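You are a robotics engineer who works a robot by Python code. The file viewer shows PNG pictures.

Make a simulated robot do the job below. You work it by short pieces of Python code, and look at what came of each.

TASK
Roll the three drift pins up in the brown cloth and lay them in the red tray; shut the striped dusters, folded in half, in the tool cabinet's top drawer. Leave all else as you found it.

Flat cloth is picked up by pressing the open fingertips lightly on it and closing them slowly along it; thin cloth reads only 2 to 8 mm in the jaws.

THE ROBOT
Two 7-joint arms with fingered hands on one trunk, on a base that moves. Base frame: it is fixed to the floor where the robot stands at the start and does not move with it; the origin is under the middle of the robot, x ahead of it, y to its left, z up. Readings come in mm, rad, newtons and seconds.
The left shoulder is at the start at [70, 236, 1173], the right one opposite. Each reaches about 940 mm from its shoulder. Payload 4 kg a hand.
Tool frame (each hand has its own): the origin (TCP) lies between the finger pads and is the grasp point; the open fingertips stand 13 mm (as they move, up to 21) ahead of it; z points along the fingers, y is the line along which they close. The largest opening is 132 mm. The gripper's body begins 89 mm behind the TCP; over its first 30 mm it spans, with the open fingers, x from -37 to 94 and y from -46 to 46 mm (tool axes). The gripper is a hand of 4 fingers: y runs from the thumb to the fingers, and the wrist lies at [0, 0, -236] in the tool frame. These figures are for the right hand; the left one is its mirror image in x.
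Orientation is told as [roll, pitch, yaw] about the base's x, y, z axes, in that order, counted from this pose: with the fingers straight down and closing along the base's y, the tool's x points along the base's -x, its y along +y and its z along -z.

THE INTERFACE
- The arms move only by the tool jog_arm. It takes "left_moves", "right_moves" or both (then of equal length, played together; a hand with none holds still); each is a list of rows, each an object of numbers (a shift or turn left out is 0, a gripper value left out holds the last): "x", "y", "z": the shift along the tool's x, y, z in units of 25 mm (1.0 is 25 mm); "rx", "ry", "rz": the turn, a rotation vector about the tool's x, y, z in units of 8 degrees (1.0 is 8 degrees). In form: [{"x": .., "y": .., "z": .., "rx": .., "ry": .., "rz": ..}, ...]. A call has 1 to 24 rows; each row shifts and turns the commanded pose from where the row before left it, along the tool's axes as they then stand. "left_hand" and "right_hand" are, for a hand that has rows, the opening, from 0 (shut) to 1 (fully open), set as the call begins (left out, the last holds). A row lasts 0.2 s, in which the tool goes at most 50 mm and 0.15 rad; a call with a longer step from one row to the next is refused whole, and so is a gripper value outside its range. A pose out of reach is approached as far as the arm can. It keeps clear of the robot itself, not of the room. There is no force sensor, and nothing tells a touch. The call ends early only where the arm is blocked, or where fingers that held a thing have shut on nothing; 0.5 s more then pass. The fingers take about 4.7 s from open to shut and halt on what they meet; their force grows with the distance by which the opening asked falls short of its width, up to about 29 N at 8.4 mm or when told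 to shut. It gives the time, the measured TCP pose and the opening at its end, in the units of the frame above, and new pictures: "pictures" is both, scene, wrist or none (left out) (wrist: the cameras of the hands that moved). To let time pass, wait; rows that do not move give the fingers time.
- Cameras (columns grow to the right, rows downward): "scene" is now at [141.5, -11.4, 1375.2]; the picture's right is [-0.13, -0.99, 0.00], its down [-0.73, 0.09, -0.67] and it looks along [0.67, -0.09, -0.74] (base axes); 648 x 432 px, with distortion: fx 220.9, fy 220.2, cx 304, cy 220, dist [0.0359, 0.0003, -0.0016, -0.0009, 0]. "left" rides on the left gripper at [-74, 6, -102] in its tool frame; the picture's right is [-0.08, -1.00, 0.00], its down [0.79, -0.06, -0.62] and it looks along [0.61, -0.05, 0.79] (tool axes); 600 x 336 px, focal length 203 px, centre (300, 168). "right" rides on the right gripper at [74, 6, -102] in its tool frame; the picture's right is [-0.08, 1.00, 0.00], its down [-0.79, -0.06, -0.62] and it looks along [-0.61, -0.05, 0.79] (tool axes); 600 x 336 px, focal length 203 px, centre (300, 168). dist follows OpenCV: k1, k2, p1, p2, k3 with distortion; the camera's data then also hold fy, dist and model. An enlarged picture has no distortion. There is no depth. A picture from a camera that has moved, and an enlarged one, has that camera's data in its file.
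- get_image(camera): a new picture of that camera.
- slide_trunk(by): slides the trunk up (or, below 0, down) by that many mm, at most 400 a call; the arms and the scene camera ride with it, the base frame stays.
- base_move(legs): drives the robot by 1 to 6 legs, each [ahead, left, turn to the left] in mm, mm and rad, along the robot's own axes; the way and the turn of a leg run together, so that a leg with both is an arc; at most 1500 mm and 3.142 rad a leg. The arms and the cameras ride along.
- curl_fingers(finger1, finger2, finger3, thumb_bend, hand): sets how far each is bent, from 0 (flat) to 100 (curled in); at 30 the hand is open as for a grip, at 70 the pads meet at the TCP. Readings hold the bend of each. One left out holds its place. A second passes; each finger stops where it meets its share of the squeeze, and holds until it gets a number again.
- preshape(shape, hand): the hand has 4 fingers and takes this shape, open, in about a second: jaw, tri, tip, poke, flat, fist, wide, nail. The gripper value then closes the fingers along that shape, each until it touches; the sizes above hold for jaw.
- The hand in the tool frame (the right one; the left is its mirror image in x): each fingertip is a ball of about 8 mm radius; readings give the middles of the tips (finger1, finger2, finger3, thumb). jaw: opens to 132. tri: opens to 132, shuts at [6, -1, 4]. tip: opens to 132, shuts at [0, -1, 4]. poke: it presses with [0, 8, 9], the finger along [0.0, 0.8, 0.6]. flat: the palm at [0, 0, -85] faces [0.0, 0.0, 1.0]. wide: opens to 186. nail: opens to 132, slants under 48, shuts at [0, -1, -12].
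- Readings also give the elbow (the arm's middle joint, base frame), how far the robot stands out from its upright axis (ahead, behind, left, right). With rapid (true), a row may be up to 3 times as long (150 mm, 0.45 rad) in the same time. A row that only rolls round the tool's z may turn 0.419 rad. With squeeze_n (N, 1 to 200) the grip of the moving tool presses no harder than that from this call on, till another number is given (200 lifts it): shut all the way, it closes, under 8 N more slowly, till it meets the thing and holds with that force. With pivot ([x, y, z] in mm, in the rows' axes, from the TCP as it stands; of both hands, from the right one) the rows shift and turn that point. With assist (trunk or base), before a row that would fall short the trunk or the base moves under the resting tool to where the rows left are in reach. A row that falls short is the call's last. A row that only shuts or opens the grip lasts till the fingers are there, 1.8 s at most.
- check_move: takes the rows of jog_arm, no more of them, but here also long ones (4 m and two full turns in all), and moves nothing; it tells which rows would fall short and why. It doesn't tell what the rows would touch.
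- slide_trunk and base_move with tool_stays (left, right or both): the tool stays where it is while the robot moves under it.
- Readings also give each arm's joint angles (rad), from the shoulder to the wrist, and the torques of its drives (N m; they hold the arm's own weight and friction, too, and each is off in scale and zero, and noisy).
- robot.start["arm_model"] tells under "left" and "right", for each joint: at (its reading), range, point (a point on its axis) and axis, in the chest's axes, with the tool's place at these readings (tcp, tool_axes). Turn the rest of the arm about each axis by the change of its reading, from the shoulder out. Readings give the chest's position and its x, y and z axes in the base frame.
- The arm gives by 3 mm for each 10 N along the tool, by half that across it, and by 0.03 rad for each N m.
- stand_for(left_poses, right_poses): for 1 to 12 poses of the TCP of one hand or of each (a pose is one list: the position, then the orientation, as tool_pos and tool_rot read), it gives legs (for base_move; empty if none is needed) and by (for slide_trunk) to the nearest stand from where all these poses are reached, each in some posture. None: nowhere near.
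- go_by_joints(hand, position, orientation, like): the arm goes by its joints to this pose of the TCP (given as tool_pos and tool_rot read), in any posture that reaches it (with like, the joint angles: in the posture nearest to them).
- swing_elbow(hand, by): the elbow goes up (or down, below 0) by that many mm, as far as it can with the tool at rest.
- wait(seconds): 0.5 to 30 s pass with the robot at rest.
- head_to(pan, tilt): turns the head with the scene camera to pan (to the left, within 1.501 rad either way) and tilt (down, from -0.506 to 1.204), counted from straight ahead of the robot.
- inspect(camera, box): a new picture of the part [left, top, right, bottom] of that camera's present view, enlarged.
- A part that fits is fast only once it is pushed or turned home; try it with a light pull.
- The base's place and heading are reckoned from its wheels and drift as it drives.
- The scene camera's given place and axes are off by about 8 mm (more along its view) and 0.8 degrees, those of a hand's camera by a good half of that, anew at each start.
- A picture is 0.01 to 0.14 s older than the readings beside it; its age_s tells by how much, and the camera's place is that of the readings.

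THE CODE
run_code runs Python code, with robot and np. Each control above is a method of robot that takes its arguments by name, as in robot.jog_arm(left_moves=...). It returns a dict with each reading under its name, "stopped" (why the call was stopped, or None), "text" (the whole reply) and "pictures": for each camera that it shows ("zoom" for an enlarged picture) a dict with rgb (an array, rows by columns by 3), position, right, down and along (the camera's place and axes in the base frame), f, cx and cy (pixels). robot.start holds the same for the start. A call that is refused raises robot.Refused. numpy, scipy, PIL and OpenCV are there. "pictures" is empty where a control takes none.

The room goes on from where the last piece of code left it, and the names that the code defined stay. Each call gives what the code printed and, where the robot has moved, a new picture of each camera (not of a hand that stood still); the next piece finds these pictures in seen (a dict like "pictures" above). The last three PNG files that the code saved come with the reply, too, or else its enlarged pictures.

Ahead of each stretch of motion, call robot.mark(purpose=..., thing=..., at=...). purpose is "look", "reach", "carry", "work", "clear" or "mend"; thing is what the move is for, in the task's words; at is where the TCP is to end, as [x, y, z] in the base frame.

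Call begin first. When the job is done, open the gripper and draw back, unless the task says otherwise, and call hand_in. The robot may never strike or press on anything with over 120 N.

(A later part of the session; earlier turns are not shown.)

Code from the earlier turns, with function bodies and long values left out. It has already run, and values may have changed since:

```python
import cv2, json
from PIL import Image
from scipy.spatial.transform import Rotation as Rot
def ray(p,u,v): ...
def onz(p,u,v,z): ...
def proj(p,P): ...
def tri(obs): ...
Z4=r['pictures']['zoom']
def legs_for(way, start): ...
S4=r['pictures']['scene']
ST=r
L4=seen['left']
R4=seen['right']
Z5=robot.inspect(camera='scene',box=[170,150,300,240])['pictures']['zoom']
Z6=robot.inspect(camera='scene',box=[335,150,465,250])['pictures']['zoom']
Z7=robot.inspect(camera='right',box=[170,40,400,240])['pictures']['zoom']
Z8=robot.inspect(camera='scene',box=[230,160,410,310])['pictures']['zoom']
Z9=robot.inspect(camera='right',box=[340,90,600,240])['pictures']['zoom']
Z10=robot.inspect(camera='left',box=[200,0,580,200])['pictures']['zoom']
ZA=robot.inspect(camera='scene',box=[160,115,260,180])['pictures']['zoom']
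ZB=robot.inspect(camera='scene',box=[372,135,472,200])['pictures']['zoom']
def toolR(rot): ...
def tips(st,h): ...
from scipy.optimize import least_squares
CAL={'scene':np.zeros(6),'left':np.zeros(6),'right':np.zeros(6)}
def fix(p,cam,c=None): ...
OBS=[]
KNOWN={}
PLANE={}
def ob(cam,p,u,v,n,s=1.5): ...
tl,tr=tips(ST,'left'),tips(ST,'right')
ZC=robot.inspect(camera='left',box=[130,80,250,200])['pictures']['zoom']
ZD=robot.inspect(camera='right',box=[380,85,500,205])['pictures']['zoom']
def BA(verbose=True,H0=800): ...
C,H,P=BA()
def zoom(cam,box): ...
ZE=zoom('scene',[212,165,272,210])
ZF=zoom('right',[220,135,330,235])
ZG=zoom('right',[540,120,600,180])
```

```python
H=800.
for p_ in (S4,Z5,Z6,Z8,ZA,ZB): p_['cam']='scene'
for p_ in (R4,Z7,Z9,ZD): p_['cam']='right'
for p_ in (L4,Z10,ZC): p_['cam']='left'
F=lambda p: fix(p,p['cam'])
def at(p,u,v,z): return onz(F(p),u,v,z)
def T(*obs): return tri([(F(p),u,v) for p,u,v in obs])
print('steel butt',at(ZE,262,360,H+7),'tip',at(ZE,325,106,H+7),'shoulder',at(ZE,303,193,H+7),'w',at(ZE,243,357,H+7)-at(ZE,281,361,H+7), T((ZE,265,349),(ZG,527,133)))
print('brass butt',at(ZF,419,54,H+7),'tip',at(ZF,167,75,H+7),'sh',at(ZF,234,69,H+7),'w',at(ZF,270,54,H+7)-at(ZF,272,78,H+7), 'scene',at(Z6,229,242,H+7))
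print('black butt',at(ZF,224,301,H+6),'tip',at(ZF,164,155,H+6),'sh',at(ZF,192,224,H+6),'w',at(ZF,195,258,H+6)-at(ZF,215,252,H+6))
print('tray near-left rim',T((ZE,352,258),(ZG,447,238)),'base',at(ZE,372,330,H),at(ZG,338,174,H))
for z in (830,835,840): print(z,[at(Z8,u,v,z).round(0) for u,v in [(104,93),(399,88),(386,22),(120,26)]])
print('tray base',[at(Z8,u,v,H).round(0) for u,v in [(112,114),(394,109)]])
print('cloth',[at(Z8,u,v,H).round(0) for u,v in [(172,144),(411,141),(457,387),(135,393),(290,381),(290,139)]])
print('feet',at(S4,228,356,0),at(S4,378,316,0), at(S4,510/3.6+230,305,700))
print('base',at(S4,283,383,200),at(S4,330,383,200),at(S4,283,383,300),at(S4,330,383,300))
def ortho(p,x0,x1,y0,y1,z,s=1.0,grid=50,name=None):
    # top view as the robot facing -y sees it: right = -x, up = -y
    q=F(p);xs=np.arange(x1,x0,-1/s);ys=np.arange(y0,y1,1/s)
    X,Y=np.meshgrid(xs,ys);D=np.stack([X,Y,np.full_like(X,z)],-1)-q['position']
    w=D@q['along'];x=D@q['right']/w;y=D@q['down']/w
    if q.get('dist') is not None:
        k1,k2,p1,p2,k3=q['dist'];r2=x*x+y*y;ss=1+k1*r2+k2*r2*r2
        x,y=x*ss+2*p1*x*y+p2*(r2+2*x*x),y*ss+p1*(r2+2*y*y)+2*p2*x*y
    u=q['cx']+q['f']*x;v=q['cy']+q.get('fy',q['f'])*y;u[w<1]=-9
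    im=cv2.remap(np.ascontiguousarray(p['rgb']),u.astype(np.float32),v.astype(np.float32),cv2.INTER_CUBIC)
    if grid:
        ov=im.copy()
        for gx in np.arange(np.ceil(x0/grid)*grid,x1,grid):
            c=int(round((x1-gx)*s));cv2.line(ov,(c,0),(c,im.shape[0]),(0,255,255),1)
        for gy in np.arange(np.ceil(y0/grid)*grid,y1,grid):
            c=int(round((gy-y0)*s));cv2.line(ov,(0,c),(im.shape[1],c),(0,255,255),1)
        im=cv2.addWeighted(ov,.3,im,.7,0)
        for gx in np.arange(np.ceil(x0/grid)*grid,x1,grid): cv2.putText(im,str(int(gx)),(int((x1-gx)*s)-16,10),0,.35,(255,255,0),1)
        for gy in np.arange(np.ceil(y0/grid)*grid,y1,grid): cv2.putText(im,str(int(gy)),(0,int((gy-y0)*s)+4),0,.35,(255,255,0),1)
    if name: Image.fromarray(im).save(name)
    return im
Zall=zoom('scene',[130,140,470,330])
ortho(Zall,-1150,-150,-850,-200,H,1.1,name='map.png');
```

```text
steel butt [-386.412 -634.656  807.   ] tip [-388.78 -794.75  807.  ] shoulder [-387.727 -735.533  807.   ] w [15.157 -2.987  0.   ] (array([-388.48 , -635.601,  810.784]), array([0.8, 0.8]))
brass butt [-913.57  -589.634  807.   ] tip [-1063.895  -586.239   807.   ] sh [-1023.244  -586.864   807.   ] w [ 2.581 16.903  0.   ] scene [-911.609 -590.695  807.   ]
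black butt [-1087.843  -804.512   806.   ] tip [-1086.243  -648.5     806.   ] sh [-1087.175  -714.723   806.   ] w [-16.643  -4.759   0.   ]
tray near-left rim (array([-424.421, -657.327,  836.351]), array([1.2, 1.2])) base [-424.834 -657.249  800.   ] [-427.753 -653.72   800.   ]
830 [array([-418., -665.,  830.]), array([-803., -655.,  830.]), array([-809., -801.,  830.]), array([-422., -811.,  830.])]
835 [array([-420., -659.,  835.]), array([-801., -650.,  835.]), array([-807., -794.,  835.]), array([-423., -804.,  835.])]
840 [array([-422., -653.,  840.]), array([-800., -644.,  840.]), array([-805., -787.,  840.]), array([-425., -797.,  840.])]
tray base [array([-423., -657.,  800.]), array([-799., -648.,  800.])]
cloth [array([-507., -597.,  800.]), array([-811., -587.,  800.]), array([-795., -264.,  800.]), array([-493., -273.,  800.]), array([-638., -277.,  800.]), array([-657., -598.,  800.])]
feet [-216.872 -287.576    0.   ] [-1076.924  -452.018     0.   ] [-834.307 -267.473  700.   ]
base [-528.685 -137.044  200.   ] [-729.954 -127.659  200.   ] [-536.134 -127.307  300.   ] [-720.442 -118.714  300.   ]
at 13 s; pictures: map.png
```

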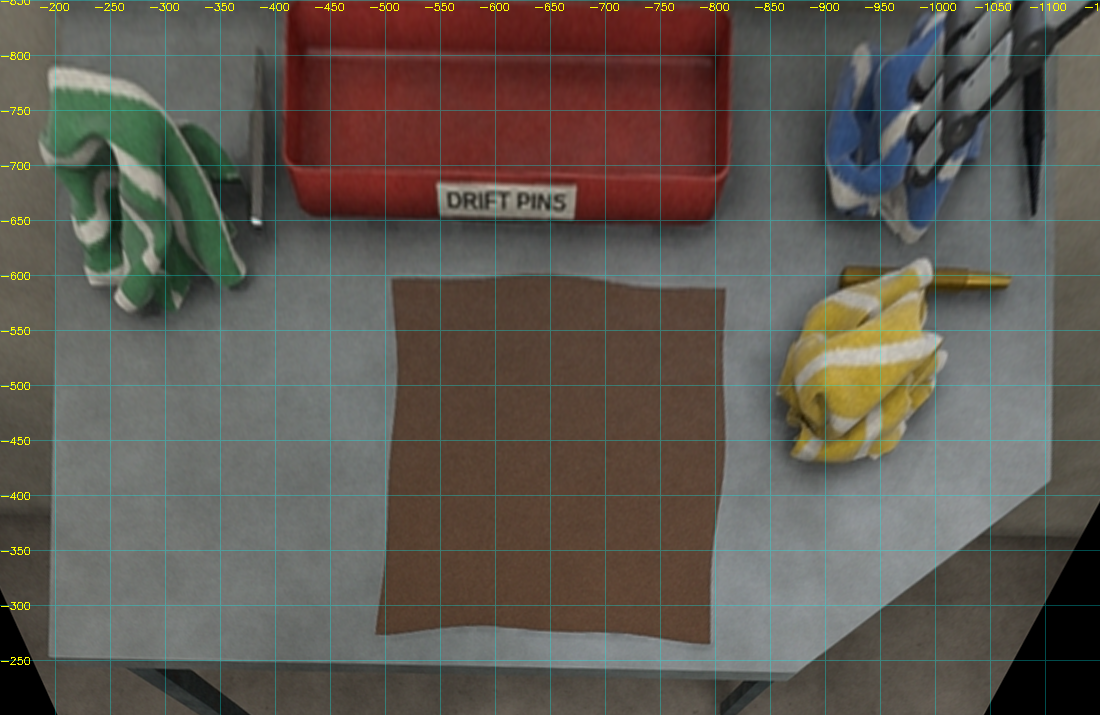

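```python
import time
AM=robot.start['arm_model']
def rodr(a,t):
    a=np.asarray(a,float);a=a/np.linalg.norm(a);K=np.array([[0,-a[2],a[1]],[a[2],0,-a[0]],[-a[1],a[0],0]])
    return np.eye(3)+np.sin(t)*K+(1-np.cos(t))*K@K
def orth(M):
    U,_,Vt=np.linalg.svd(M);return U@Vt
def fk(h,q):
    m=AM[h];R=np.eye(3);t=np.zeros(3);pts=[];axs=[]
    for i in range(7):
        p=R@np.array(m['point'][i])+t;a=R@np.array(m['axis'][i]);pts.append(p);axs.append(a/np.linalg.norm(a))
        Ri=rodr(a,q[i]-m['at'][i]);R=Ri@R;t=Ri@(t-p)+p
    return R@np.array(m['tcp'])+t,R@orth(np.array(m['tool_axes']).T),np.array(pts),np.array(axs)
def chest(st=None):
    st=st or ST;return np.array(st['chest position'],float),orth(np.array(st['chest axes']).T)
def stand(x,y,hd,z=1173): return np.array([x+5*np.cos(hd),y+5*np.sin(hd),z]),rodr([0,0,1],hd)
def ik(h,p,R,ch,q0,iters=60,center=0.05):
    c,C=ch;pt=C.T@(np.array(p)-c);Rt=C.T@R;q=np.array(q0,float);rg=np.array(AM[h]['range']);mid=rg.mean(1);hw=(rg[:,1]-rg[:,0])/2
    for it in range(iters):
        pp,RR,pts,axs=fk(h,q)
        e=np.r_[(pt-pp)/300,Rot.from_matrix(Rt@RR.T).as_rotvec()]
        J=np.r_[np.cross(axs,pp-pts).T/300,axs.T]
        s=(q-mid)/hw;w=np.ones(7)
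        for k in range(3):
            Jw=J*w;Ji=Jw.T@np.linalg.inv(Jw@Jw.T+1e-4*np.eye(6))
            dq=Ji@e+(np.eye(7)-Ji@Jw)@(-center*w*s**5*4*(it<iters-8))
            bad=((q+dq>rg[:,1])&(q>rg[:,1]-1e-3))|((q+dq<rg[:,0])&(q<rg[:,0]+1e-3))
            if not bad.any(): break
            w[bad]=0
        n=np.abs(dq).max();q=np.clip(q+dq*min(1,.3/max(n,1e-9)),rg[:,0],rg[:,1])
    pp,RR,pts,axs=fk(h,q)
    return q,np.linalg.norm(pt-pp),np.linalg.norm(Rot.from_matrix(Rt@RR.T).as_rotvec()),C@pts[3]+c
def pose(h,st=None):
    st=st or ST;return np.array(st[h+'_tool_pos'],float),toolR(st[h+'_tool_rot'])
def rpy(R): return Rot.from_matrix(R@np.diag([-1.,1,-1])).as_euler('xyz')
def RY(ydir,zdir=(0,0,-1)):
    z=np.array(zdir,float);z/=np.linalg.norm(z);y=np.array(ydir,float);y=y-z*(y@z);y/=np.linalg.norm(y)
    return np.array([np.cross(y,z),y,z]).T
for h in ('left','right'):
    pp,RR,_,_=fk(h,ST[h+'_joint angles']);c,C_=chest();print(C_@pp+c,pose(h)[0],rpy(C_@RR))
print('yellow corner',T((Z6,312,236),(ZF,332,50)))
print('green flap',T((ZE,165,209),(ZG,520,218)),at(ZE,249,290,H+3),at(ZE,249,290,H+15), at(ZE,215,368,H+2))
# reach study
for sy in (20,-20,-60):
  for sx in (-640,-700):
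    ch=stand(sx,sy,-np.pi/2)
    out=[]
    for h,p,y in (('right',(-1087,-742,815),(1,0,0)),('right',(-1087,-742,815),(-1,0,0)),('right',(-978,-588,815),(0,1,0)),('right',(-978,-588,815),(0,-1,0)),('left',(-387,-690,815),(1,0,0)),('left',(-387,-690,815),(-1,0,0))):
        q,e,er,el=ik(h,p,RY(y),ch,ST[h+'_joint angles']);out.append((round(e),round(q[3],2),round(q[6],2)))
    print(sx,sy,[(a,float(b),float(c)) for a,b,c in out])
```

```text
[-409.936 -508.011 1089.356] [-410.2 -512.1 1086.3] [-0.009 -0.005 -1.608]
[-913.732 -440.856 1042.831] [-914.2 -444.6 1039.7] [ 0.005  0.002 -1.609]
yellow corner (array([-956.991, -553.203,  849.51 ]), array([0.7, 0.7]))
green flap (array([-343.946, -693.833,  813.017]), array([17.2, 17.2])) [-373.136 -680.176  803.   ] [-378.151 -666.633  815.   ] [-366.738 -636.316  802.   ]
-640 20 [(77, 1.12, 0.75), (177, 0.86, 3.0), (4, 1.44, -0.72), (4, 1.44, 2.42), (0, 0.67, -2.51), (281, 2.41, -3.0)]
-700 20 [(79, 1.2, 0.77), (185, 0.9, 3.0), (17, 1.55, -0.62), (17, 1.55, 2.52), (0, 0.64, -2.58), (322, 2.43, -3.0)]
-640 -20 [(54, 1.14, 0.74), (154, 0.78, 3.0), (0, 1.6, -0.66), (0, 1.59, 2.44), (0, 1.0, -2.46), (303, 2.49, -3.0)]
-700 -20 [(56, 1.23, 0.77), (169, 0.91, 3.0), (0, 1.62, -0.58), (0, 1.62, 2.57), (0, 0.97, -2.56), (312, 2.51, -3.0)]
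-640 -60 [(32, 1.17, 0.73), (149, 0.88, 3.0), (0, 1.76, -0.62), (0, 1.75, 2.5), (0, 1.26, -2.36), (285, 2.51, -3.0)]
-700 -60 [(35, 1.26, 0.76), (195, 0.82, 3.0), (0, 1.8, -0.49), (0, 1.79, 2.62), (0, 1.23, -2.48), (294, 2.51, -3.0)]
at 13 s; pictures: none, as the robot has not moved
```

```python
rng=np.random.default_rng(0)
def sols(h,p,R,ch,n=25):
    rg=np.array(AM[h]['range']);out=[]
    for k in range(n):
        q,e,er,el=ik(h,p,R,ch,rng.uniform(rg[:,0],rg[:,1]),iters=70)
        if e<2 and er<.01:
            m=np.min(np.minimum(q-rg[:,0],rg[:,1]-q))
            if all(np.abs(q-o[1]).max()>.5 for o in out): out.append((m,q,el))
    return sorted(out,key=lambda o:-o[0])
t=time.time()
ch=stand(-680,-40,-np.pi/2)
for h,p,y in (('right',(-1087,-742,815),(1,0,0)),('right',(-1087,-742,815),(-1,0,0)),('right',(-978,-588,815),(0,1,0)),('left',(-387,-690,815),(1,0,0)),('right',(-690,-380,815),(0,1,0)),('left',(-600,-380,815),(0,1,0))):
    print(h,p,y)
    for m,q,el in sols(h,p,RY(y),ch)[:5]: print('  ',round(m,2),q.round(2),el.round(0))
print(time.time()-t)
def rows_for(P,Rs):
    rows=[]
    for i in range(1,len(P)):
        d=Rs[i-1].T@(P[i]-P[i-1])/25;w=np.degrees(Rot.from_matrix(Rs[i-1].T@Rs[i]).as_rotvec())/8
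        rows.append(dict(zip(('x','y','z','rx','ry','rz'),[round(float(v),4) for v in np.r_[d,w]])))
    return rows
p0,R0_=pose('right')
c=robot.check_move(right_moves=rows_for([p0,np.array([-1000,-560,815.])],[R0_,RY((1,0,0))]));print(c['text'])
print(robot.stand_for(left_poses=[[-387,-690,815,*rpy(RY((1,0,0)))]],right_poses=[[-1087,-742,815,*rpy(RY((1,0,0)))]])['text'])
```

```text
right (-1087, -742, 815) (1, 0, 0)
   0.35 [ 1.17  0.34  0.17  0.38 -1.11 -1.6  -0.84] [-1037.  -423.  1077.]
   0.19 [ 0.92  0.21  0.14  0.88  0.05 -1.82 -1.88] [-993. -399.  994.]
   0.02 [1.66 0.21 2.55 0.55 0.99 0.86 2.16] [-1003.  -448.  1179.]
   0.01 [ 1.62  0.3  -2.55  0.45 -1.07  0.86  0.36] [-1002.  -448.  1166.]
right (-1087, -742, 815) (-1, 0, 0)
   0.19 [ 0.93  0.22  0.1   0.87  0.2  -1.82  1.15] [-993. -400.  996.]
   0.03 [ 1.64  0.22  2.53  0.5   1.03  0.86 -0.93] [-1007.  -447.  1172.]
   0.0 [ 1.64  0.31 -2.57  0.49 -1.04  0.86 -2.75] [-1005.  -447.  1171.]
right (-978, -588, 815) (0, 1, 0)
   0.2 [ 1.75  0.79 -2.    1.64 -1.27  0.11 -0.74] [-1143.  -372.  1209.]
   0.03 [-1.08  2.53  0.6   1.71 -0.86  0.31 -0.56] [-1099.  -382.  1291.]
   0.0 [ 1.97 -0.4   2.36  1.7   0.91  0.29  0.32] [-800. -421. 1281.]
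left (-387, -690, 815) (1, 0, 0)
   0.29 [ 1.75  0.49 -2.16  1.12 -1.18  0.36 -2.49] [-304. -427. 1214.]
   0.11 [ 1.73 -0.3   2.12  1.12  1.18  0.36 -0.85] [-519. -448. 1214.]
right (-690, -380, 815) (0, 1, 0)
   0.34 [ 1.82  0.14 -1.98  2.17 -1.12  0.01  0.41] [-935. -450. 1250.]
left (-600, -380, 815) (0, 1, 0)
   0.21 [ 1.82  0.36 -2.01  2.3  -1.16 -0.05  0.31] [-349. -438. 1244.]
4.0242650508880615
right hand would fall short: row 1 (row 1: joint 1, 2 at its end (1 is at the shoulder); short by 145.0 mm and 0.017 rad; another posture of the arm reaches the last pose; with assist the robot looks for a place from which the rows are in reach)
right fingertips at the last pose, as now bent (base frame): [[-926.0, -536.0, 811.0], [-926.0, -559.0, 811.0], [-926.0, -582.0, 811.0], [-1075.0, -559.0, 812.0]]
legs: [[300.0, -75.0, 0.0]]
by: 0.0
at 13 s; pictures: scene
```

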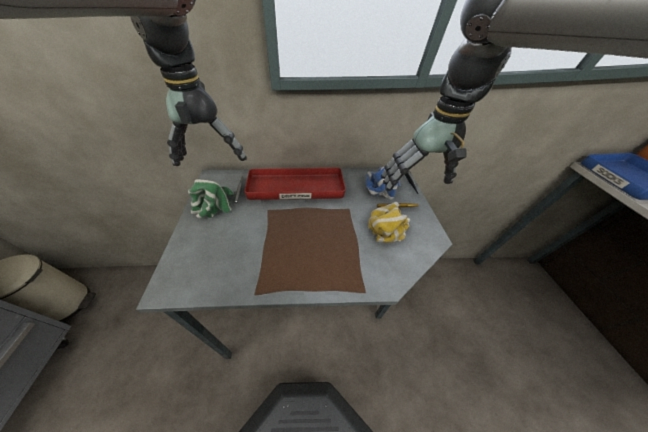

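```python
def tiltR(th,side=0,fing=1):
    # th>0: wrist away from robot (towards -y); fingers near (fing=1)
    return rodr([1,0,0],np.radians(th))@rodr([0,1,0],np.radians(side))@RY((0,fing,0))
print(tiltR(30)[:,2])
def span(h,p,ch,q0,side=0,fing=1):
    q,e,er,el=ik(h,p,tiltR(0,side,fing),ch,q0,iters=80)
    if e>2 or er>.02: return None
    out=[]
    for sg in (-1,1):
        qq=q;last=0
        for th in range(10,81,10):
            qq,e,er,el=ik(h,p,tiltR(sg*th,side,fing),ch,qq,iters=22)
            if e>2 or er>.02: break
            last=sg*th
        out.append(last)
    return out
for name,q0 in (('out',[1.82,0.3,-1.98,2.0,-1.12,0.01,0.41]),('down',[0.3,0.2,0,1.2,0,-1.5,-0.3])):
  for cz in (1173,1300,1440):
    print(name,cz,[(d,span('right',(-700,-450,820),stand(-650,-450+d,-np.pi/2,cz),q0,side=-8)) for d in (300,370,440,510,580)])
```

```text
[ 0.     0.5   -0.866]
out 1173 [(300, [-10, 80]), (370, [-40, 60]), (440, [-50, 50]), (510, [-80, 30]), (580, [-80, 20])]
out 1300 [(300, [-30, 60]), (370, [-70, 50]), (440, [-80, 40]), (510, [-80, 30]), (580, [-80, 20])]
out 1440 [(300, [-80, 50]), (370, [-80, 40]), (440, [-80, 30]), (510, [-80, 20]), (580, [-80, 10])]
down 1173 [(300, None), (370, None), (440, None), (510, None), (580, None)]
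down 1300 [(300, [-60, 0]), (370, [-70, 0]), (440, [-80, 0]), (510, [-80, 10]), (580, [-80, 30])]
down 1440 [(300, [-80, 40]), (370, [-80, 50]), (440, [-80, 40]), (510, [-80, 20]), (580, [-80, 10])]
at 13 s; pictures: none, as the robot has not moved
```

```python
Z4['cam']='left'
for z in (200,250,300,350): print(z,at(Z4,130,76,z).round(0),at(Z4,193,76,z).round(0))
o,d=ray(F(Z4),190,284)
for x in (-150,-100,-50,0,50): print(x,(o+d*(x-o[0])/d[0]).round(0))
o,d=ray(F(Z4),200,335)
for x in (-100,-50,0,50,100,150): print(x,(o+d*(x-o[0])/d[0]).round(0))
z_=zoom('left',[270,160,450,336])
z_=zoom('scene',[200,340,420,432])
```

```text
200 [-140.   97.  200.] [-121. -149.  200.]
250 [-97. 104. 250.] [ -79. -130.  250.]
300 [-54. 111. 300.] [ -38. -111.  300.]
350 [-12. 117. 350.] [  4. -91. 350.]
-150 [-150.  -12.  906.]
-100 [-100.    2.  922.]
-50 [-50.  16. 939.]
0 [  0.  31. 955.]
50 [ 50.  45. 971.]
-100 [-100.   -1. 1009.]
-50 [ -50.   13. 1020.]
0 [   0.   27. 1031.]
50 [  50.   42. 1042.]
100 [ 100.   56. 1052.]
150 [ 150.   71. 1063.]
at 13 s; pictures: 036_zoom.png, 037_zoom.png
```

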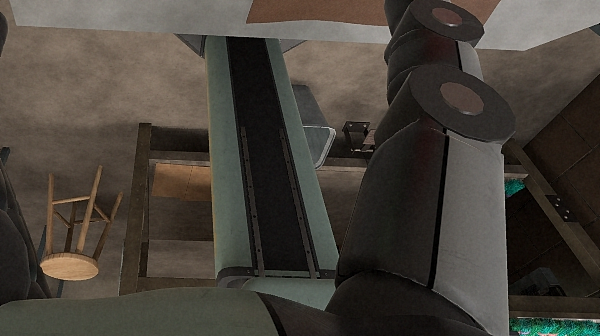

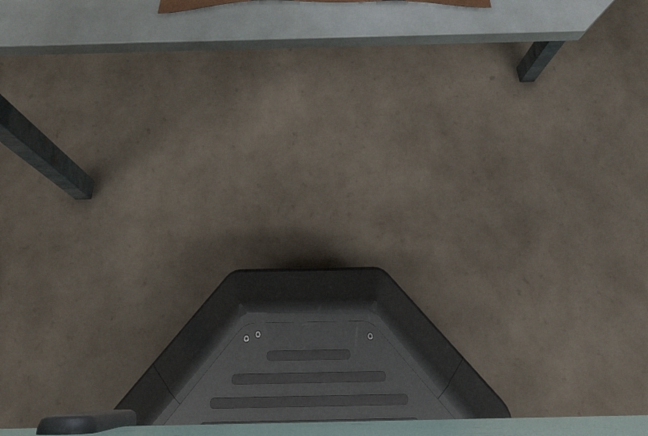

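```python
def keep(r):
    global ST
    ST=r
    for k,p in r['pictures'].items(): p['cam']=k
    if r.get('stopped'): print('STOPPED',r['stopped'])
    return r
def show(hs=('left','right')):
    for h in hs: print(h,np.round(ST[h+'_tool_pos'],1),'z',pose(h)[1][:,2].round(2),'y',pose(h)[1][:,1].round(2),'open',ST[h+'_opening'],'q',np.round(ST[h+'_joint angles'],2))
    print('t',ST['time_s'],'base',ST['robot x, y, heading'],'chest',ST['chest position'])
robot.mark(purpose="reach",thing="brass drift pin",at=[-978,-588,990])
keep(robot.slide_trunk(by=127));show()
tgt=np.array([-899,-433,1000.]);Rt=RY((0.02,1,0))
q,e,er,el=ik('right',tgt,Rt,chest(),[1.75,0.79,-2,1.64,-1.27,0.11,-0.74]);print(q,e,er,el)
try:
    keep(robot.go_by_joints(hand='right',position=tgt.tolist(),orientation=rpy(Rt).tolist(),like=q.tolist()));print(ST['text'])
except robot.Refused as ex: print('refused',ex)
```

```text
left [-410.  -512.3 1212.6] z [-0.01  0.   -1.  ] y [ 1.   -0.04 -0.01] open 131.9 q [ 2.31  0.27 -2.37  1.18 -1.37  0.86 -2.44]
right [-914.  -445.1 1165.5] z [ 0.01  0.01 -1.  ] y [ 1.   -0.04  0.  ] open 131.9 q [-0.88  2.54  0.97  1.48 -1.47  0.57  0.74]
t 15.3 base [-611.2, 125.5, -1.606] chest [-610.0, 120.1, 1300.2]
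[ 1.911  0.687 -2.071  1.606 -1.282  0.251 -0.696] 2.8421709430404007e-13 4.159641795252121e-16 [-1055.907  -203.997  1381.715]
time_s: 22.4
left_tool_pos: [-410.7, -512.2, 1213.5]
left_tool_rot: [-0.007, 0.0, -1.608]
left_opening: 131.9
left_shape: jaw
left_bend: [30.0, 30.0, 30.0, 30.0]
left_fingertips: [[-23.1, 73.5, 5.1], [0.4, 73.9, 5.3], [22.2, 74.6, 4.5], [0.0, -75.6, 4.0]]
left_joint angles: [2.314, 0.274, -2.368, 1.182, -1.372, 0.857, -2.442]
left_joint torques: [31.09, -0.07, 5.65, -3.11, 0.09, -0.08, -0.11]
left_elbow: [-313.0, -221.1, 1515.0]
right_tool_pos: [-898.8, -433.8, 1000.0]
right_tool_rot: [0.005, -0.002, -0.025]
right_opening: 131.9
right_shape: jaw
right_bend: [30.0, 30.0, 30.0, 30.0]
right_fingertips: [[23.1, 73.8, 4.4], [0.7, 73.9, 4.8], [-22.7, 74.2, 5.7], [0.3, -74.9, 4.1]]
right_joint angles: [1.888, 0.702, -2.023, 1.613, -1.318, 0.232, -0.698]
right_joint torques: [25.05, 0.04, 7.08, -1.93, -0.17, -0.25, -0.17]
right_elbow: [-1060.0, -202.0, 1376.8]
trunk travel left (down, up): [-779.0, 161.0]
robot x, y, heading: [-611.2, 125.4, -1.606]
stands out: [730.0, 290.0, 390.0, 520.0]
chest position: [-610.3, 120.3, 1300.9]
chest axes: [[-0.036, -0.9993, -0.0042], [0.9994, -0.036, 0.0005], [-0.0006, -0.0041, 1.0]]
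head pan, tilt: [0.0, 0.848]
at 22 s; pictures: scene, right, left
```

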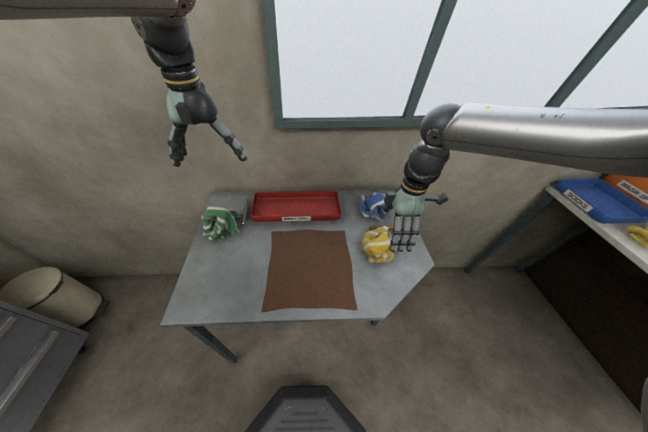

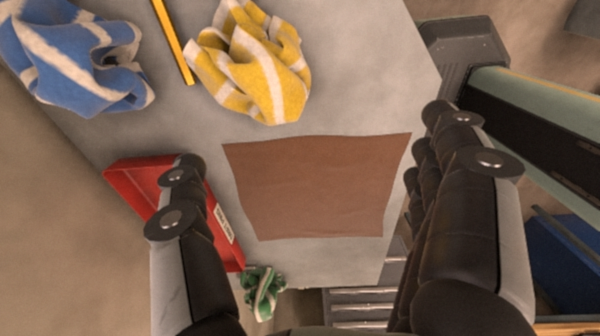

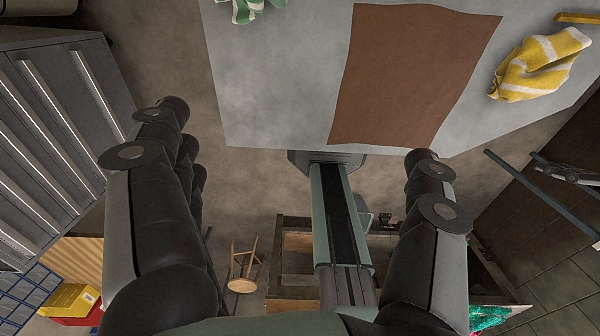

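```python
def snap(cam):
    p=robot.get_image(camera=cam)['pictures'][cam];p['cam']=cam;return p
def zat(cam,Pw,half=25,base=None):
    b=base or snap(cam);u,v=proj(F(b),Pw);Hh,W=b['rgb'].shape[:2]
    hx=half*W/Hh
    l=int(np.clip(u-hx,0,W-2*hx));t=int(np.clip(v-half,0,Hh-2*half))
    return zoom(cam,[l,t,l+int(2*hx),t+int(2*half)])
def brown(rgb):
    im=cv2.GaussianBlur(rgb,(0,0),1.5).astype(float)
    return (im[...,0]-im[...,2])/(im.sum(-1)+1)
def corner(p,Pw,cen,rad=60):
    b=brown(p['rgb']);u,v=proj(F(p),Pw);dirv=np.array([u,v])-proj(F(p),np.array(Pw)+(np.array(cen)-Pw)*0.1);dirv/=np.linalg.norm(dirv)
    Y,X=np.mgrid[:b.shape[0],:b.shape[1]];w=(X-u)**2+(Y-v)**2<rad**2
    lo,hi=np.percentile(b[w],[20,95]);m=(b>(lo+hi)/2)&w
    s=np.where(m,X*dirv[0]+Y*dirv[1],-1e9);i=np.unravel_index(s.argmax(),s.shape)
    return np.array([i[1],i[0]],float)+dirv*1.5
CC={'A':np.array([-507,-596,800.]),'B':np.array([-810,-586,800.]),'C':np.array([-492.5,-272.5,800]),'D':np.array([-795,-264,800.])}
cen=np.mean(list(CC.values()),0);tiles=[];new=[]
for cam in ('scene','right','left'):
    b=snap(cam);row=[]
    for n,Pw in CC.items():
        z=zat(cam,Pw,35,b);c=corner(z,Pw,cen,45);new.append((cam,z,c,n))
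        im=z['rgb'].copy();cv2.circle(im,tuple(int(x) for x in c),4,(0,255,0),1);pu=proj(F(z),Pw);cv2.circle(im,tuple(int(x) for x in pu),2,(255,0,255),-1)
        im=cv2.copyMakeBorder(im,100,100,100,100,0);row.append(im[int(c[1]):int(c[1])+200,int(c[0]):int(c[0])+200])
    tiles.append(np.hstack(row))
Image.fromarray(np.vstack(tiles)).save('tiles.png')
```

```text
at 22 s; pictures: tiles.png
```

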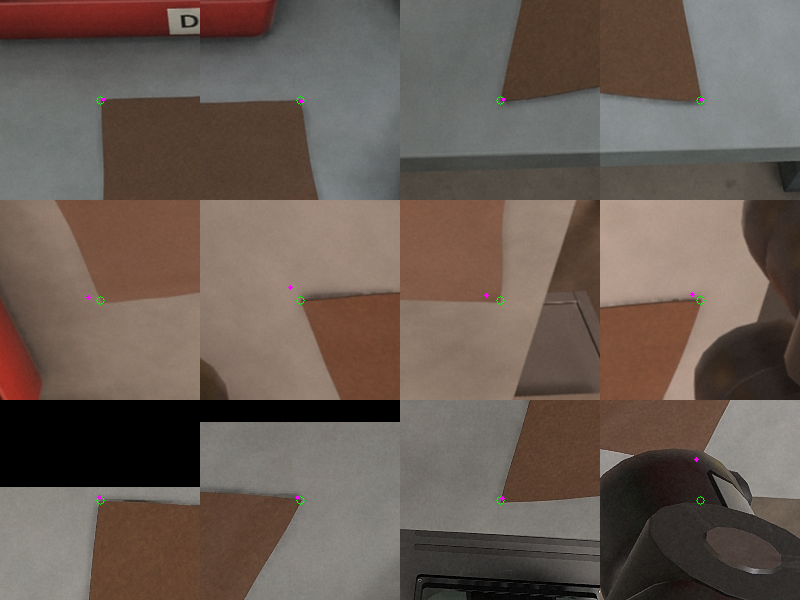

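```python
for cam,z,c,n in new:
    if not(cam=='left' and n=='D'): ob(cam,z,c[0],c[1],n,2 if cam=='scene' else 4)
ob('scene',Z8,457,387,'D');PLANE['D']=1.5
for n in 'ABC': PLANE[n]=1.5
C,H_,P=BA();CAL.update(C)
robot.mark(purpose="reach",thing="drift pins",at=[-978,-588,1000])
x,y,hd=ST['robot x, y, heading']
keep(robot.base_move(legs=legs_for([(-690,-30,hd)],(x,y,hd))));show();print(ST['text'][-200:])
```

```text
cost 17.057581091773972 H 800.1246082795722 sd 2.101614362913572
{'scene': array([ -0.429, -12.742,  -6.781,   0.006,   0.008,   0.011]), 'left': array([-2.13 ,  0.133,  5.54 , -0.004, -0.013, -0.001]), 'right': array([-4.784, -1.431, -1.937,  0.001, -0.005,  0.008])}
[[-0.326  2.481 -3.593]
 [-0.561  0.336  1.338]]
{'A': array([-507.7, -594.2,  801.2]), 'B': array([-810.9, -583.4,  802. ]), 'C': array([-491.9, -270.7,  801.8]), 'D': array([-794.3, -261.6,  801.5]), 'E': array([-197.5, -254.7,  800.6]), 'F': array([-872.1, -235.5,  800.6]), 'G': array([-1105.5,  -409.8,   800.6]), 'blacktip': array([-1088.2,  -647.1,   805.2]), 'brasstip': array([-1065.6,  -583.9,   806.2])}
left [-489.4 -666.7 1213. ] z [-0.01  0.   -1.  ] y [ 1.   -0.04 -0.01] open 131.9 q [ 2.31  0.28 -2.37  1.18 -1.37  0.86 -2.44]
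right [-976.9 -588.1  999.5] z [ 0.  0. -1.] y [0.02 1.   0.  ] open 131.9 q [ 1.89  0.7  -2.02  1.62 -1.32  0.23 -0.7 ]
t 24.7 base [-690.0, -28.9, -1.609] chest [-689.8, -35.2, 1300.7]
ands out: [730.0, 290.0, 390.0, 520.0]
chest position: [-689.8, -35.2, 1300.7]
chest axes: [[-0.0347, -0.9994, -0.0051], [0.9994, -0.0347, 0.0008], [-0.001, -0.0051, 1.0]]
head pan, tilt: [0.0, 0.848]
at 25 s; pictures: scene, right, left
```

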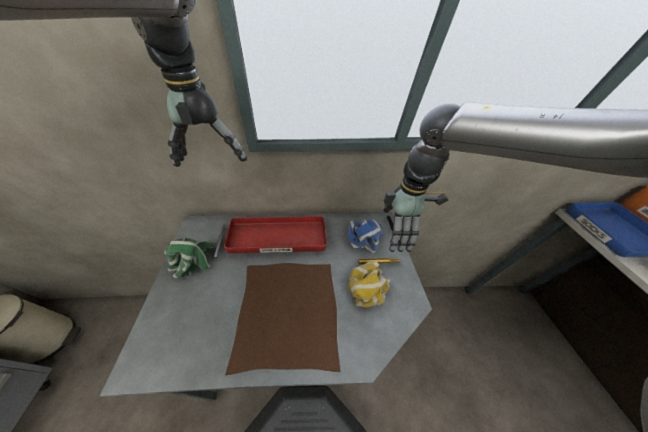

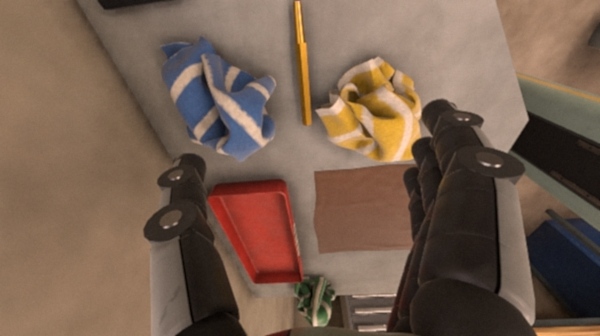

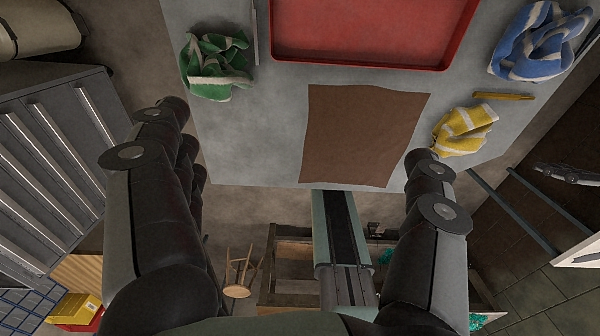

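```python
for n,Pw in CC.items():
    z=zat('scene',Pw,35);c=corner(z,Pw,cen,70);print(n,at(z,*c,801.5).round(1),P[n].round(1))
Za=zoom('left',[165,0,300,110])
Zb=zoom('right',[230,0,400,150])
Zc=zoom('scene',[165,215,255,285])
```

```text
A [-506.3 -593.3  801.5] [-507.7 -594.2  801.2]
B [-809.5 -584.3  801.5] [-810.9 -583.4  802. ]
C [-491.  -269.8  801.5] [-491.9 -270.7  801.8]
D [-793.3 -260.8  801.5] [-794.3 -261.6  801.5]
at 25 s; pictures: 066_zoom.png, 067_zoom.png, 068_zoom.png
```

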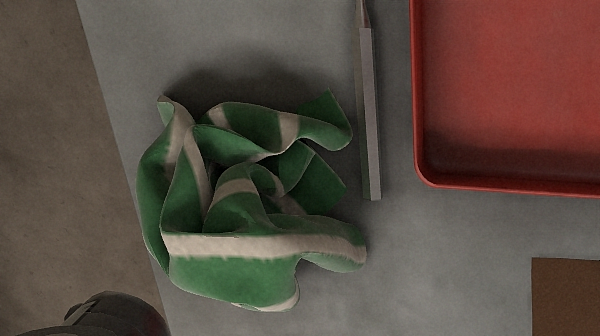

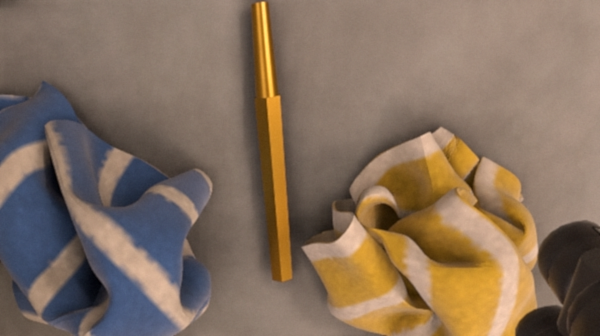

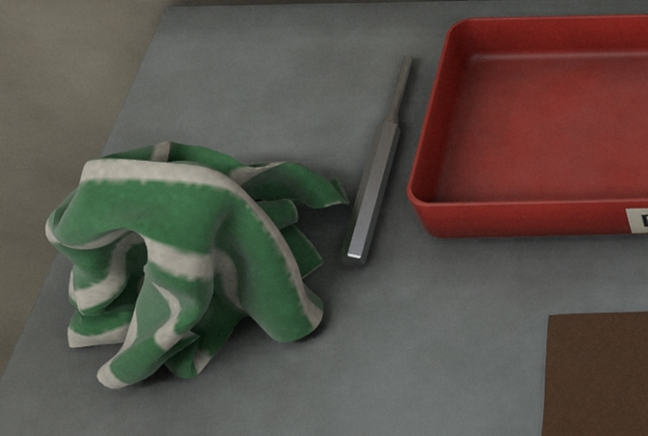

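```python
print('steel L',at(Za,372,198,H+7),at(Za,365,28,H+10),'scene',at(Zc,355,259,H+7),at(Zc,391,124,H+10),at(Zc,407,58,H+7),T((Za,375,198),(Zc,355,254)))
print('w',at(Za,361,120,H+7),at(Za,377,120,H+7))
print('rim',at(Za,415,120,836),at(Za,411,30,836),at(Zc,409,190,836),at(Zc,430,105,836))
print('flaps',T((Za,352,135),(Zc,348,200)),T((Za,347,188),(Zc,323,263)),T((Za,366,255),(Zc,323,318)),at(Za,330,88,H+2))
print('brass',at(Zb,283,279,H+5),at(Zb,268,97,H+10),at(Zb,260,2,H+9),'w',at(Zb,259,130,H+7),at(Zb,283,130,H+7))
Zd=zoom('scene',[335,205,425,310])
```

```text
steel L [-385.768 -632.47   807.   ] [-391.743 -731.826  810.   ] scene [-387.423 -634.275  807.   ] [-390.249 -733.575  810.   ] [-388.719 -791.998  807.   ] (array([-389.222, -633.839,  813.065]), array([0.1, 0.1]))
w [-383.069 -681.422  807.   ] [-394.129 -681.807  807.   ]
rim [-424.006 -685.872  836.   ] [-424.219 -732.123  836.   ] [-421.966 -662.355  836.   ] [-422.996 -726.944  836.   ]
flaps (array([-376.988, -673.023,  813.288]), array([0.1, 0.1])) (array([-366.084, -637.014,  799.93 ]), array([0.4, 0.4])) (array([-378.343, -592.866,  810.469]), array([0.6, 0.6])) [-363.055 -698.676  802.   ]
brass [-907.983 -588.051  805.   ] [-1020.048  -586.794   810.   ] [-1060.647  -586.427   809.   ] w [-1004.001  -593.725   807.   ] [-1002.473  -579.923   807.   ]
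at 25 s; pictures: 069_zoom.png
```

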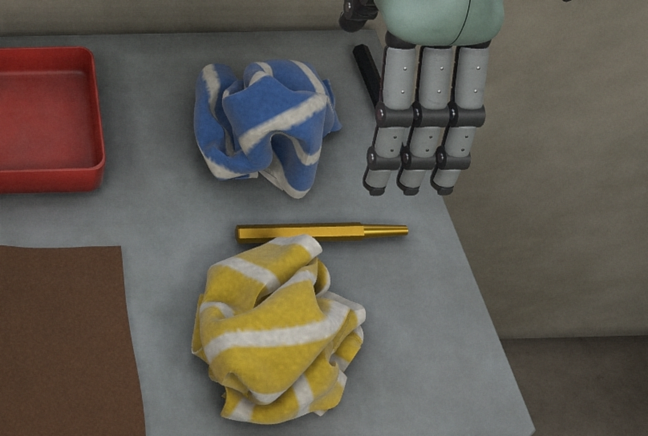

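```python
from scipy.interpolate import PchipInterpolator
from scipy.spatial.transform import Slerp
def dense(start,way,N=400):
    P=np.array([start[0]]+[np.array(w[0],float) for w in way]);Rs=[start[1]]
    for w in way: Rs.append(Rs[-1] if len(w)<2 or w[1] is None else w[1])
    rr=Rot.from_matrix(np.array(Rs));ang=(rr[:-1].inv()*rr[1:]).magnitude()
    L=np.maximum(np.maximum(np.linalg.norm(np.diff(P,axis=0),axis=1),ang*300),1e-3);s=np.r_[0,np.cumsum(L)]
    u=np.linspace(0,s[-1],N);u[-1]=s[-1]
    return PchipInterpolator(s,P)(u),Slerp(s,rr)(u)
def ease(n,a=0.25):
    t=(np.arange(n)+.5)/n;v=np.minimum(1,np.minimum(t,1-t)/a+0.25) if a>0 else np.ones(n)
    return np.r_[0,np.cumsum(v)]/v.sum()
def plan(ways,v=40,w=0.14,n=None,a=0.2,starts=None):
    D={};need=1
    for h,way in ways.items():
        P,Rr=dense((starts or {}).get(h) or pose(h),way)
        c=np.r_[0,np.cumsum(np.maximum(np.linalg.norm(np.diff(P,axis=0),axis=1)/v,(Rr[:-1].inv()*Rr[1:]).magnitude()/w)+1e-9)]
        D[h]=(P,Rr,c);need=max(need,c[-1])
    m=max(int(np.ceil(need)),n or 1)
    while np.diff(ease(m,a)).max()*need>1.001: m+=1
    e=ease(m,a);out={}
    for h,(P,Rr,c) in D.items():
        idx=np.interp(e*c[-1],c,np.arange(len(c)))
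        Pp=np.array([np.interp(idx,np.arange(len(c)),P[:,k]) for k in range(3)]).T
        out[h]=(Pp,Slerp(np.arange(len(c)),Rr)(np.clip(idx,0,len(c)-1)).as_matrix())
    return out
CMD={}
def go(left=None,right=None,lo=None,ro=None,v=40,w=0.14,n=None,a=0.2,check=False,hold=0,cont=False,quiet=False,**kw):
    ways={h:x for h,x in (('left',left),('right',right)) if x is not None}
    pl=plan(ways,v,w,n,a,starts={h:CMD[h] for h in ways if h in CMD} if cont else None)
    rows={h:rows_for(*pl[h])+[{'x':0.}]*hold for h in pl};N=len(next(iter(rows.values())))
    if check:
        k=int(np.ceil(N/24));rr={}
        for h in pl:
            idx=sorted(set(list(range(0,len(pl[h][0]),k))+[len(pl[h][0])-1]));rr[h+'_moves']=rows_for(pl[h][0][idx],pl[h][1][idx])
        c=robot.check_move(**rr);print(N,'rows:',c['text']);return c
    for i in range(0,N,24):
        args={h+'_moves':rows[h][i:i+24] for h in rows}
        if lo is not None and i==0: args['left_hand']=float(np.clip(lo/132,0,1))
        if ro is not None and i==0: args['right_hand']=float(np.clip(ro/132,0,1))
        r=keep(robot.jog_arm(**args,**kw))
        if r.get('stopped') or 'short' in r['text']:
            print('!!',[l for l in r['text'].split('\n') if 'short' in l or 'stop' in l]);break
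    for h in pl: CMD[h]=(pl[h][0][-1],pl[h][1][-1])
    if not quiet:
        for h in pl:
            p,R=pose(h);print(h,N,'rows ->',p.round(1),'err',(p-CMD[h][0]).round(1),round(float(Rot.from_matrix(R.T@CMD[h][1]).magnitude()),3),'open',ST[h+'_opening'],'q',np.round(ST[h+'_joint angles'],2))
    return r
def grip(lo=None,ro=None,rows=1,**kw):
    args={}
    if lo is not None: args.update(left_moves=[{'x':0.}]*rows,left_hand=float(np.clip(lo/132,0,1)))
    if ro is not None: args.update(right_moves=[{'x':0.}]*rows,right_hand=float(np.clip(ro/132,0,1)))
    r=keep(robot.jog_arm(**args,**kw));print('open',ST['left_opening'],ST['right_opening'],'t',ST['time_s']);return r
RsL=RY((-1,0.03,0));RbR=RY((0.01,1,0))
wl=[((-440,-690,1060),RY((0,1,0))),((-388,-712,900),RsL)]
wr=[((-978,-587,900),RbR)]
go(left=wl,right=wr,check=True,w=0.149,a=0.08)
```

```text
23 rows: every row is in reach
left fingertips at the last pose, as now bent (base frame): [[-461.0, -685.0, 896.0], [-461.0, -708.0, 896.0], [-462.0, -731.0, 896.0], [-311.0, -713.0, 897.0]]
right fingertips at the last pose, as now bent (base frame): [[-1001.0, -513.0, 896.0], [-978.0, -513.0, 896.0], [-955.0, -513.0, 896.0], [-980.0, -662.0, 897.0]]
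at 25 s; pictures: scene
```

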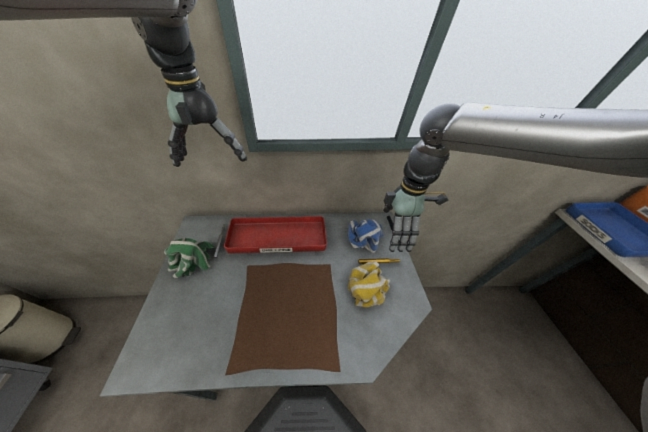

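```python
robot.mark(purpose="reach",thing="steel and brass drift pins",at=[-388,-712,900])
go(left=wl,right=wr,lo=28,ro=30,w=0.149,a=0.08)
print(ST['left_fingertips'],ST['right_fingertips'])
Za=zat('scene',pose('left')[0]+[0,0,-10],50)
Zb=zoom('left',[200,80,400,260])
Zc=zoom('right',[200,30,400,260])
```

```text
left 23 rows -> [-386.5 -710.3  901.7] err [1.5 1.7 1.7] 0.003 open 28.6 q [ 1.58  0.47 -2.    0.86 -1.25  0.28  0.43]
right 23 rows -> [-977.9 -587.4  901. ] err [ 0.1 -0.4  1. ] 0.007 open 29.6 q [ 1.73  0.67 -2.11  1.56 -1.13  0.12 -0.71]
[[-23.6, 22.0, 4.9], [-0.5, 22.5, 5.4], [22.8, 21.9, 5.0], [-0.1, -22.4, 2.3]] [[23.2, 23.1, 5.2], [-0.8, 22.4, 5.0], [-23.3, 23.0, 5.4], [-0.1, -24.8, 3.7]]
at 30 s; pictures: scene, right, left, 074_zoom.png, 075_zoom.png, 076_zoom.png
```

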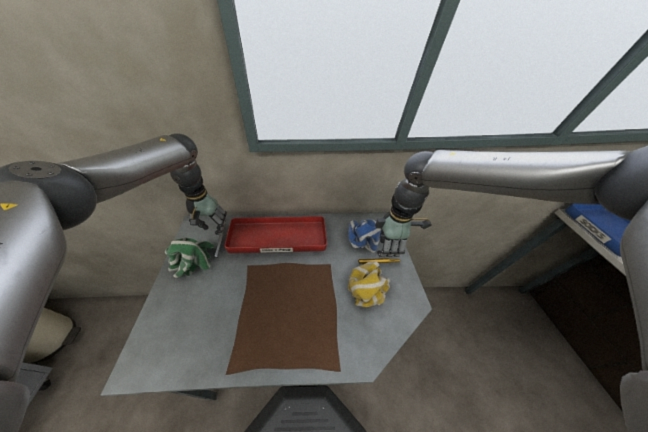

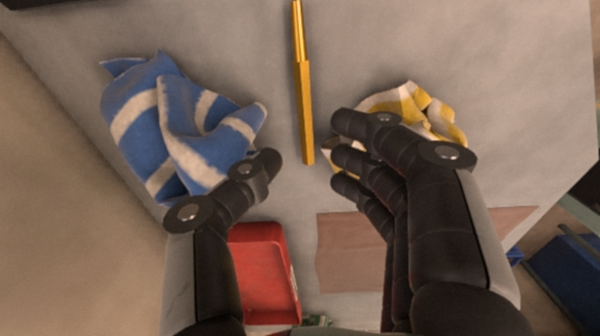

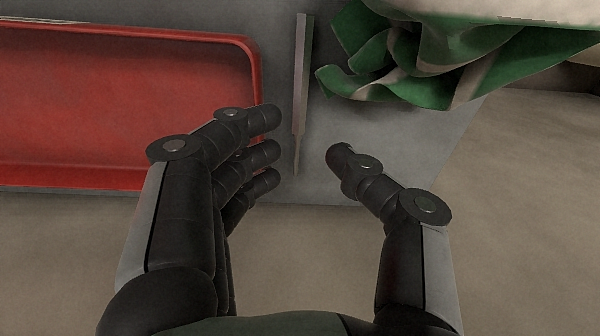

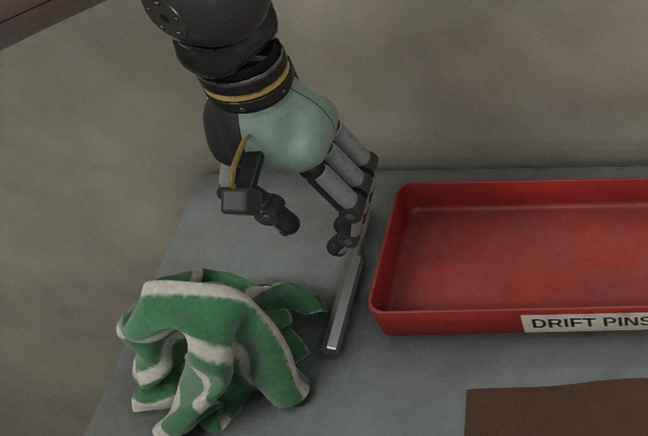

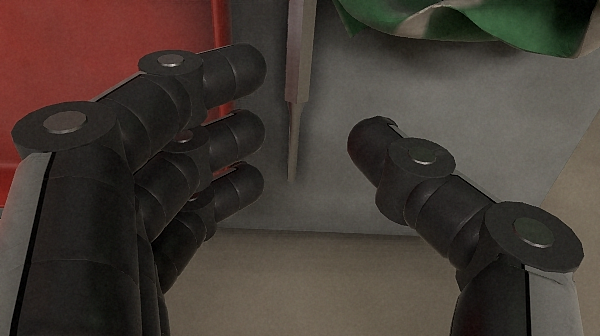

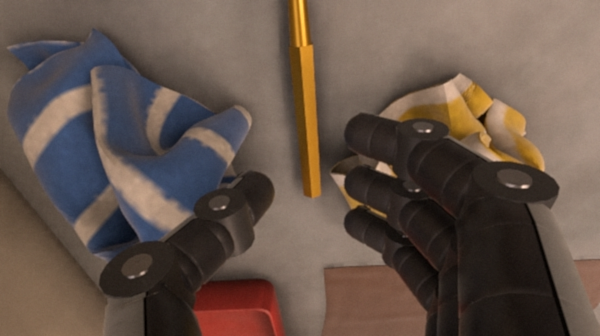

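```python
def intool(p,h,u,v,xt):
    o,d=ray(F(p),u,v);P_,R_=pose(h);o=R_.T@(o-P_);d=R_.T@d;return (o+d*(xt-o[0])/d[0]).round(1)
for nm,u,v,xt in (('DIP',170,60,-34),('PIP',65,122,-35),('tDIP',422,155,-11),('tPIP',533,231,-12),('tip1',240,68,-23.3),('tip2',240,131,0),('tip3',242,183,23),('ttip',372,145,0)):
    print(nm,intool(Zb,'left',u,v,xt))
Ls=seen['left'];Ls['cam']='left'
print('steel',at(Ls,305,13,H+12),at(Zb,296,101,H+10),at(Zb,291,181,H+7),'w',at(Zb,287,60,H+7),at(Zb,311,60,H+7))
print('rim',at(Ls,262,60,836),at(Ls,262,100,836))
print('green corner',at(Ls,316,73,H+2),at(Ls,326,97,H+3))
print('brass',at(Zc,313,195,H+7),at(Zc,301,45,H+11),'w',at(Zc,291,70,H+7),at(Zc,315,70,H+7))
print(tips(ST,'left').round(1),tips(ST,'right').round(1))
```

```text
DIP [-34.   34.7 -17.5]
PIP [-35.   43.3 -46.2]
tDIP [-11.  -29.3 -15.6]
tPIP [-12.  -46.7 -42.4]
tip1 [-23.3  22.3   4.3]
tip2 [ 0.  23.2  6.7]
tip3 [23.  23.2  6.8]
ttip [  0.  -20.4   3.5]
steel [-390.031 -642.76   812.   ] [-391.978 -744.366  810.   ] [-393.351 -806.738  807.   ] w [-397.602 -721.639  807.   ] [-384.815 -721.056  807.   ]
rim [-419.904 -670.735  836.   ] [-422.151 -700.14   836.   ]
green corner [-377.634 -685.678  802.   ] [-366.137 -706.563  803.   ]
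brass [-907.776 -589.491  807.   ] [-1020.217  -588.385   811.   ] w [-1006.173  -596.057   807.   ] [-1004.676  -581.108   807.   ]
[[-407.8 -686.   896.9]
 [-409.  -709.1  896.4]
 [-409.1 -732.4  896.8]
 [-364.1 -710.9  899.3]] [[-1000.8  -564.    895.9]
 [ -976.8  -565.    896. ]
 [ -954.3  -564.7   895.4]
 [ -978.2  -612.2   897.3]]
at 30 s; pictures: none, as the robot has not moved
```

```python
def intool2(p,P_,R_,u,v,xt):
    o,d=ray(F(p),u,v);o=R_.T@(o-P_);d=R_.T@d;return (o+d*(xt-o[0])/d[0]).round(1)
Pl0=np.array([-410.2,-512.1,1086.3]);Rl0=toolR([-0.009,-0.003,-1.608])
for nm,u,v,xt in (('DIP',196,91,-34),('PIP',135,203,-35)): print(nm,intool2(ZC,Pl0,Rl0,u,v,xt))
print('discs',intool(Zb,'left',138,62,-33),intool(Zb,'left',201,60,-33),intool(Zb,'left',12,135,-33.5),intool(Zb,'left',116,118,-33.5))
for nm,u,v,xt in (('tDIP',436,168,-11),('tPIP',444,211,-12)): print(nm,intool2(L4,Pl0,Rl0,u,v,xt))
Za=zoom('left',[220,0,500,157])
im=ortho(Za,-460,-240,-790,-620,H+5,3.5,grid=20,name='m.png')
```

```text
DIP [-34.   64.2 -22.7]
PIP [-35.   53.9 -50.9]
discs [-33.   41.9 -17.5] [-33.   28.6 -14. ] [-33.5  50.9 -48.6] [-33.5  37.3 -41.8]
tDIP [-11.  -65.1 -15.9]
tPIP [-12.  -52.1 -45.6]
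at 30 s; pictures: m.png
```

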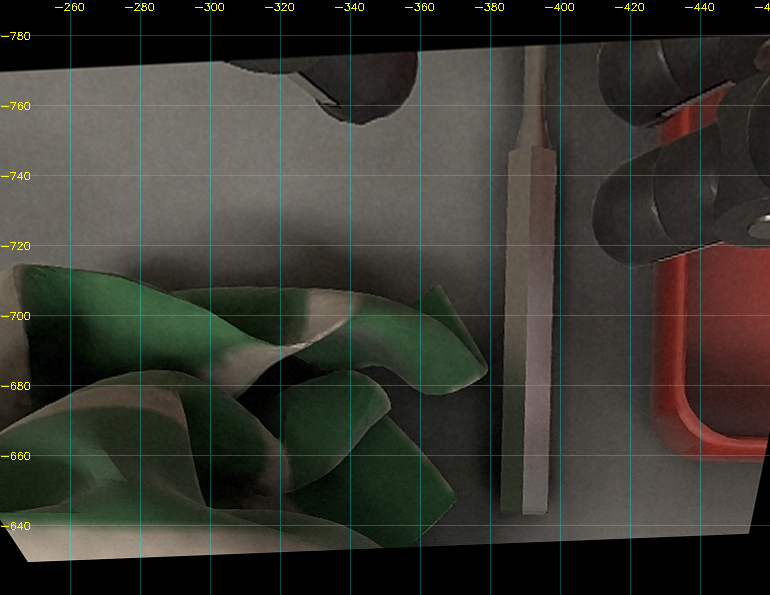

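```python
Lhi=snap('left');Rhi=snap('right');Zlhi=zoom('left',[230,0,380,190]);Zrhi=zoom('right',[230,0,380,190])
RsL=RY((-1,0.02,0))
go(left=[((-364,-721,880),RsL),((-360.5,-722,850),RsL),((-360.5,-722,819),RsL)],right=[((-976,-588.5,818),RbR)],lo=80,n=10,a=0.3)
print(ST['left_fingertips'],ST['left_joint torques'],ST['right_joint torques'])
Zl=zoom('left',[130,0,430,230]);Zr=zoom('right',[200,30,420,230]);Zs=zat('scene',pose('left')[0],35)
```

```text
left 10 rows -> [-360.6 -724.   818.4] err [-0.1 -2.  -0.6] 0.002 open 79.6 q [ 1.38  0.27 -2.17  0.39 -1.1   0.5   0.31]
right 10 rows -> [-976.4 -587.5  817.3] err [-0.4  1.  -0.7] 0.005 open 29.6 q [ 1.56  0.61 -2.13  1.42 -1.01  0.07 -0.77]
[[-22.7, 48.1, 4.7], [-0.5, 47.9, 4.5], [22.4, 48.3, 4.8], [-1.0, -49.2, 3.9]] [33.86, 1.27, 2.34, -1.3, 0.24, -0.08, -0.05] [25.76, 1.07, 5.79, -1.79, -0.1, -0.16, -0.21]
at 33 s; pictures: scene, right, left, 084_zoom.png, 085_zoom.png, 087_zoom.png
```

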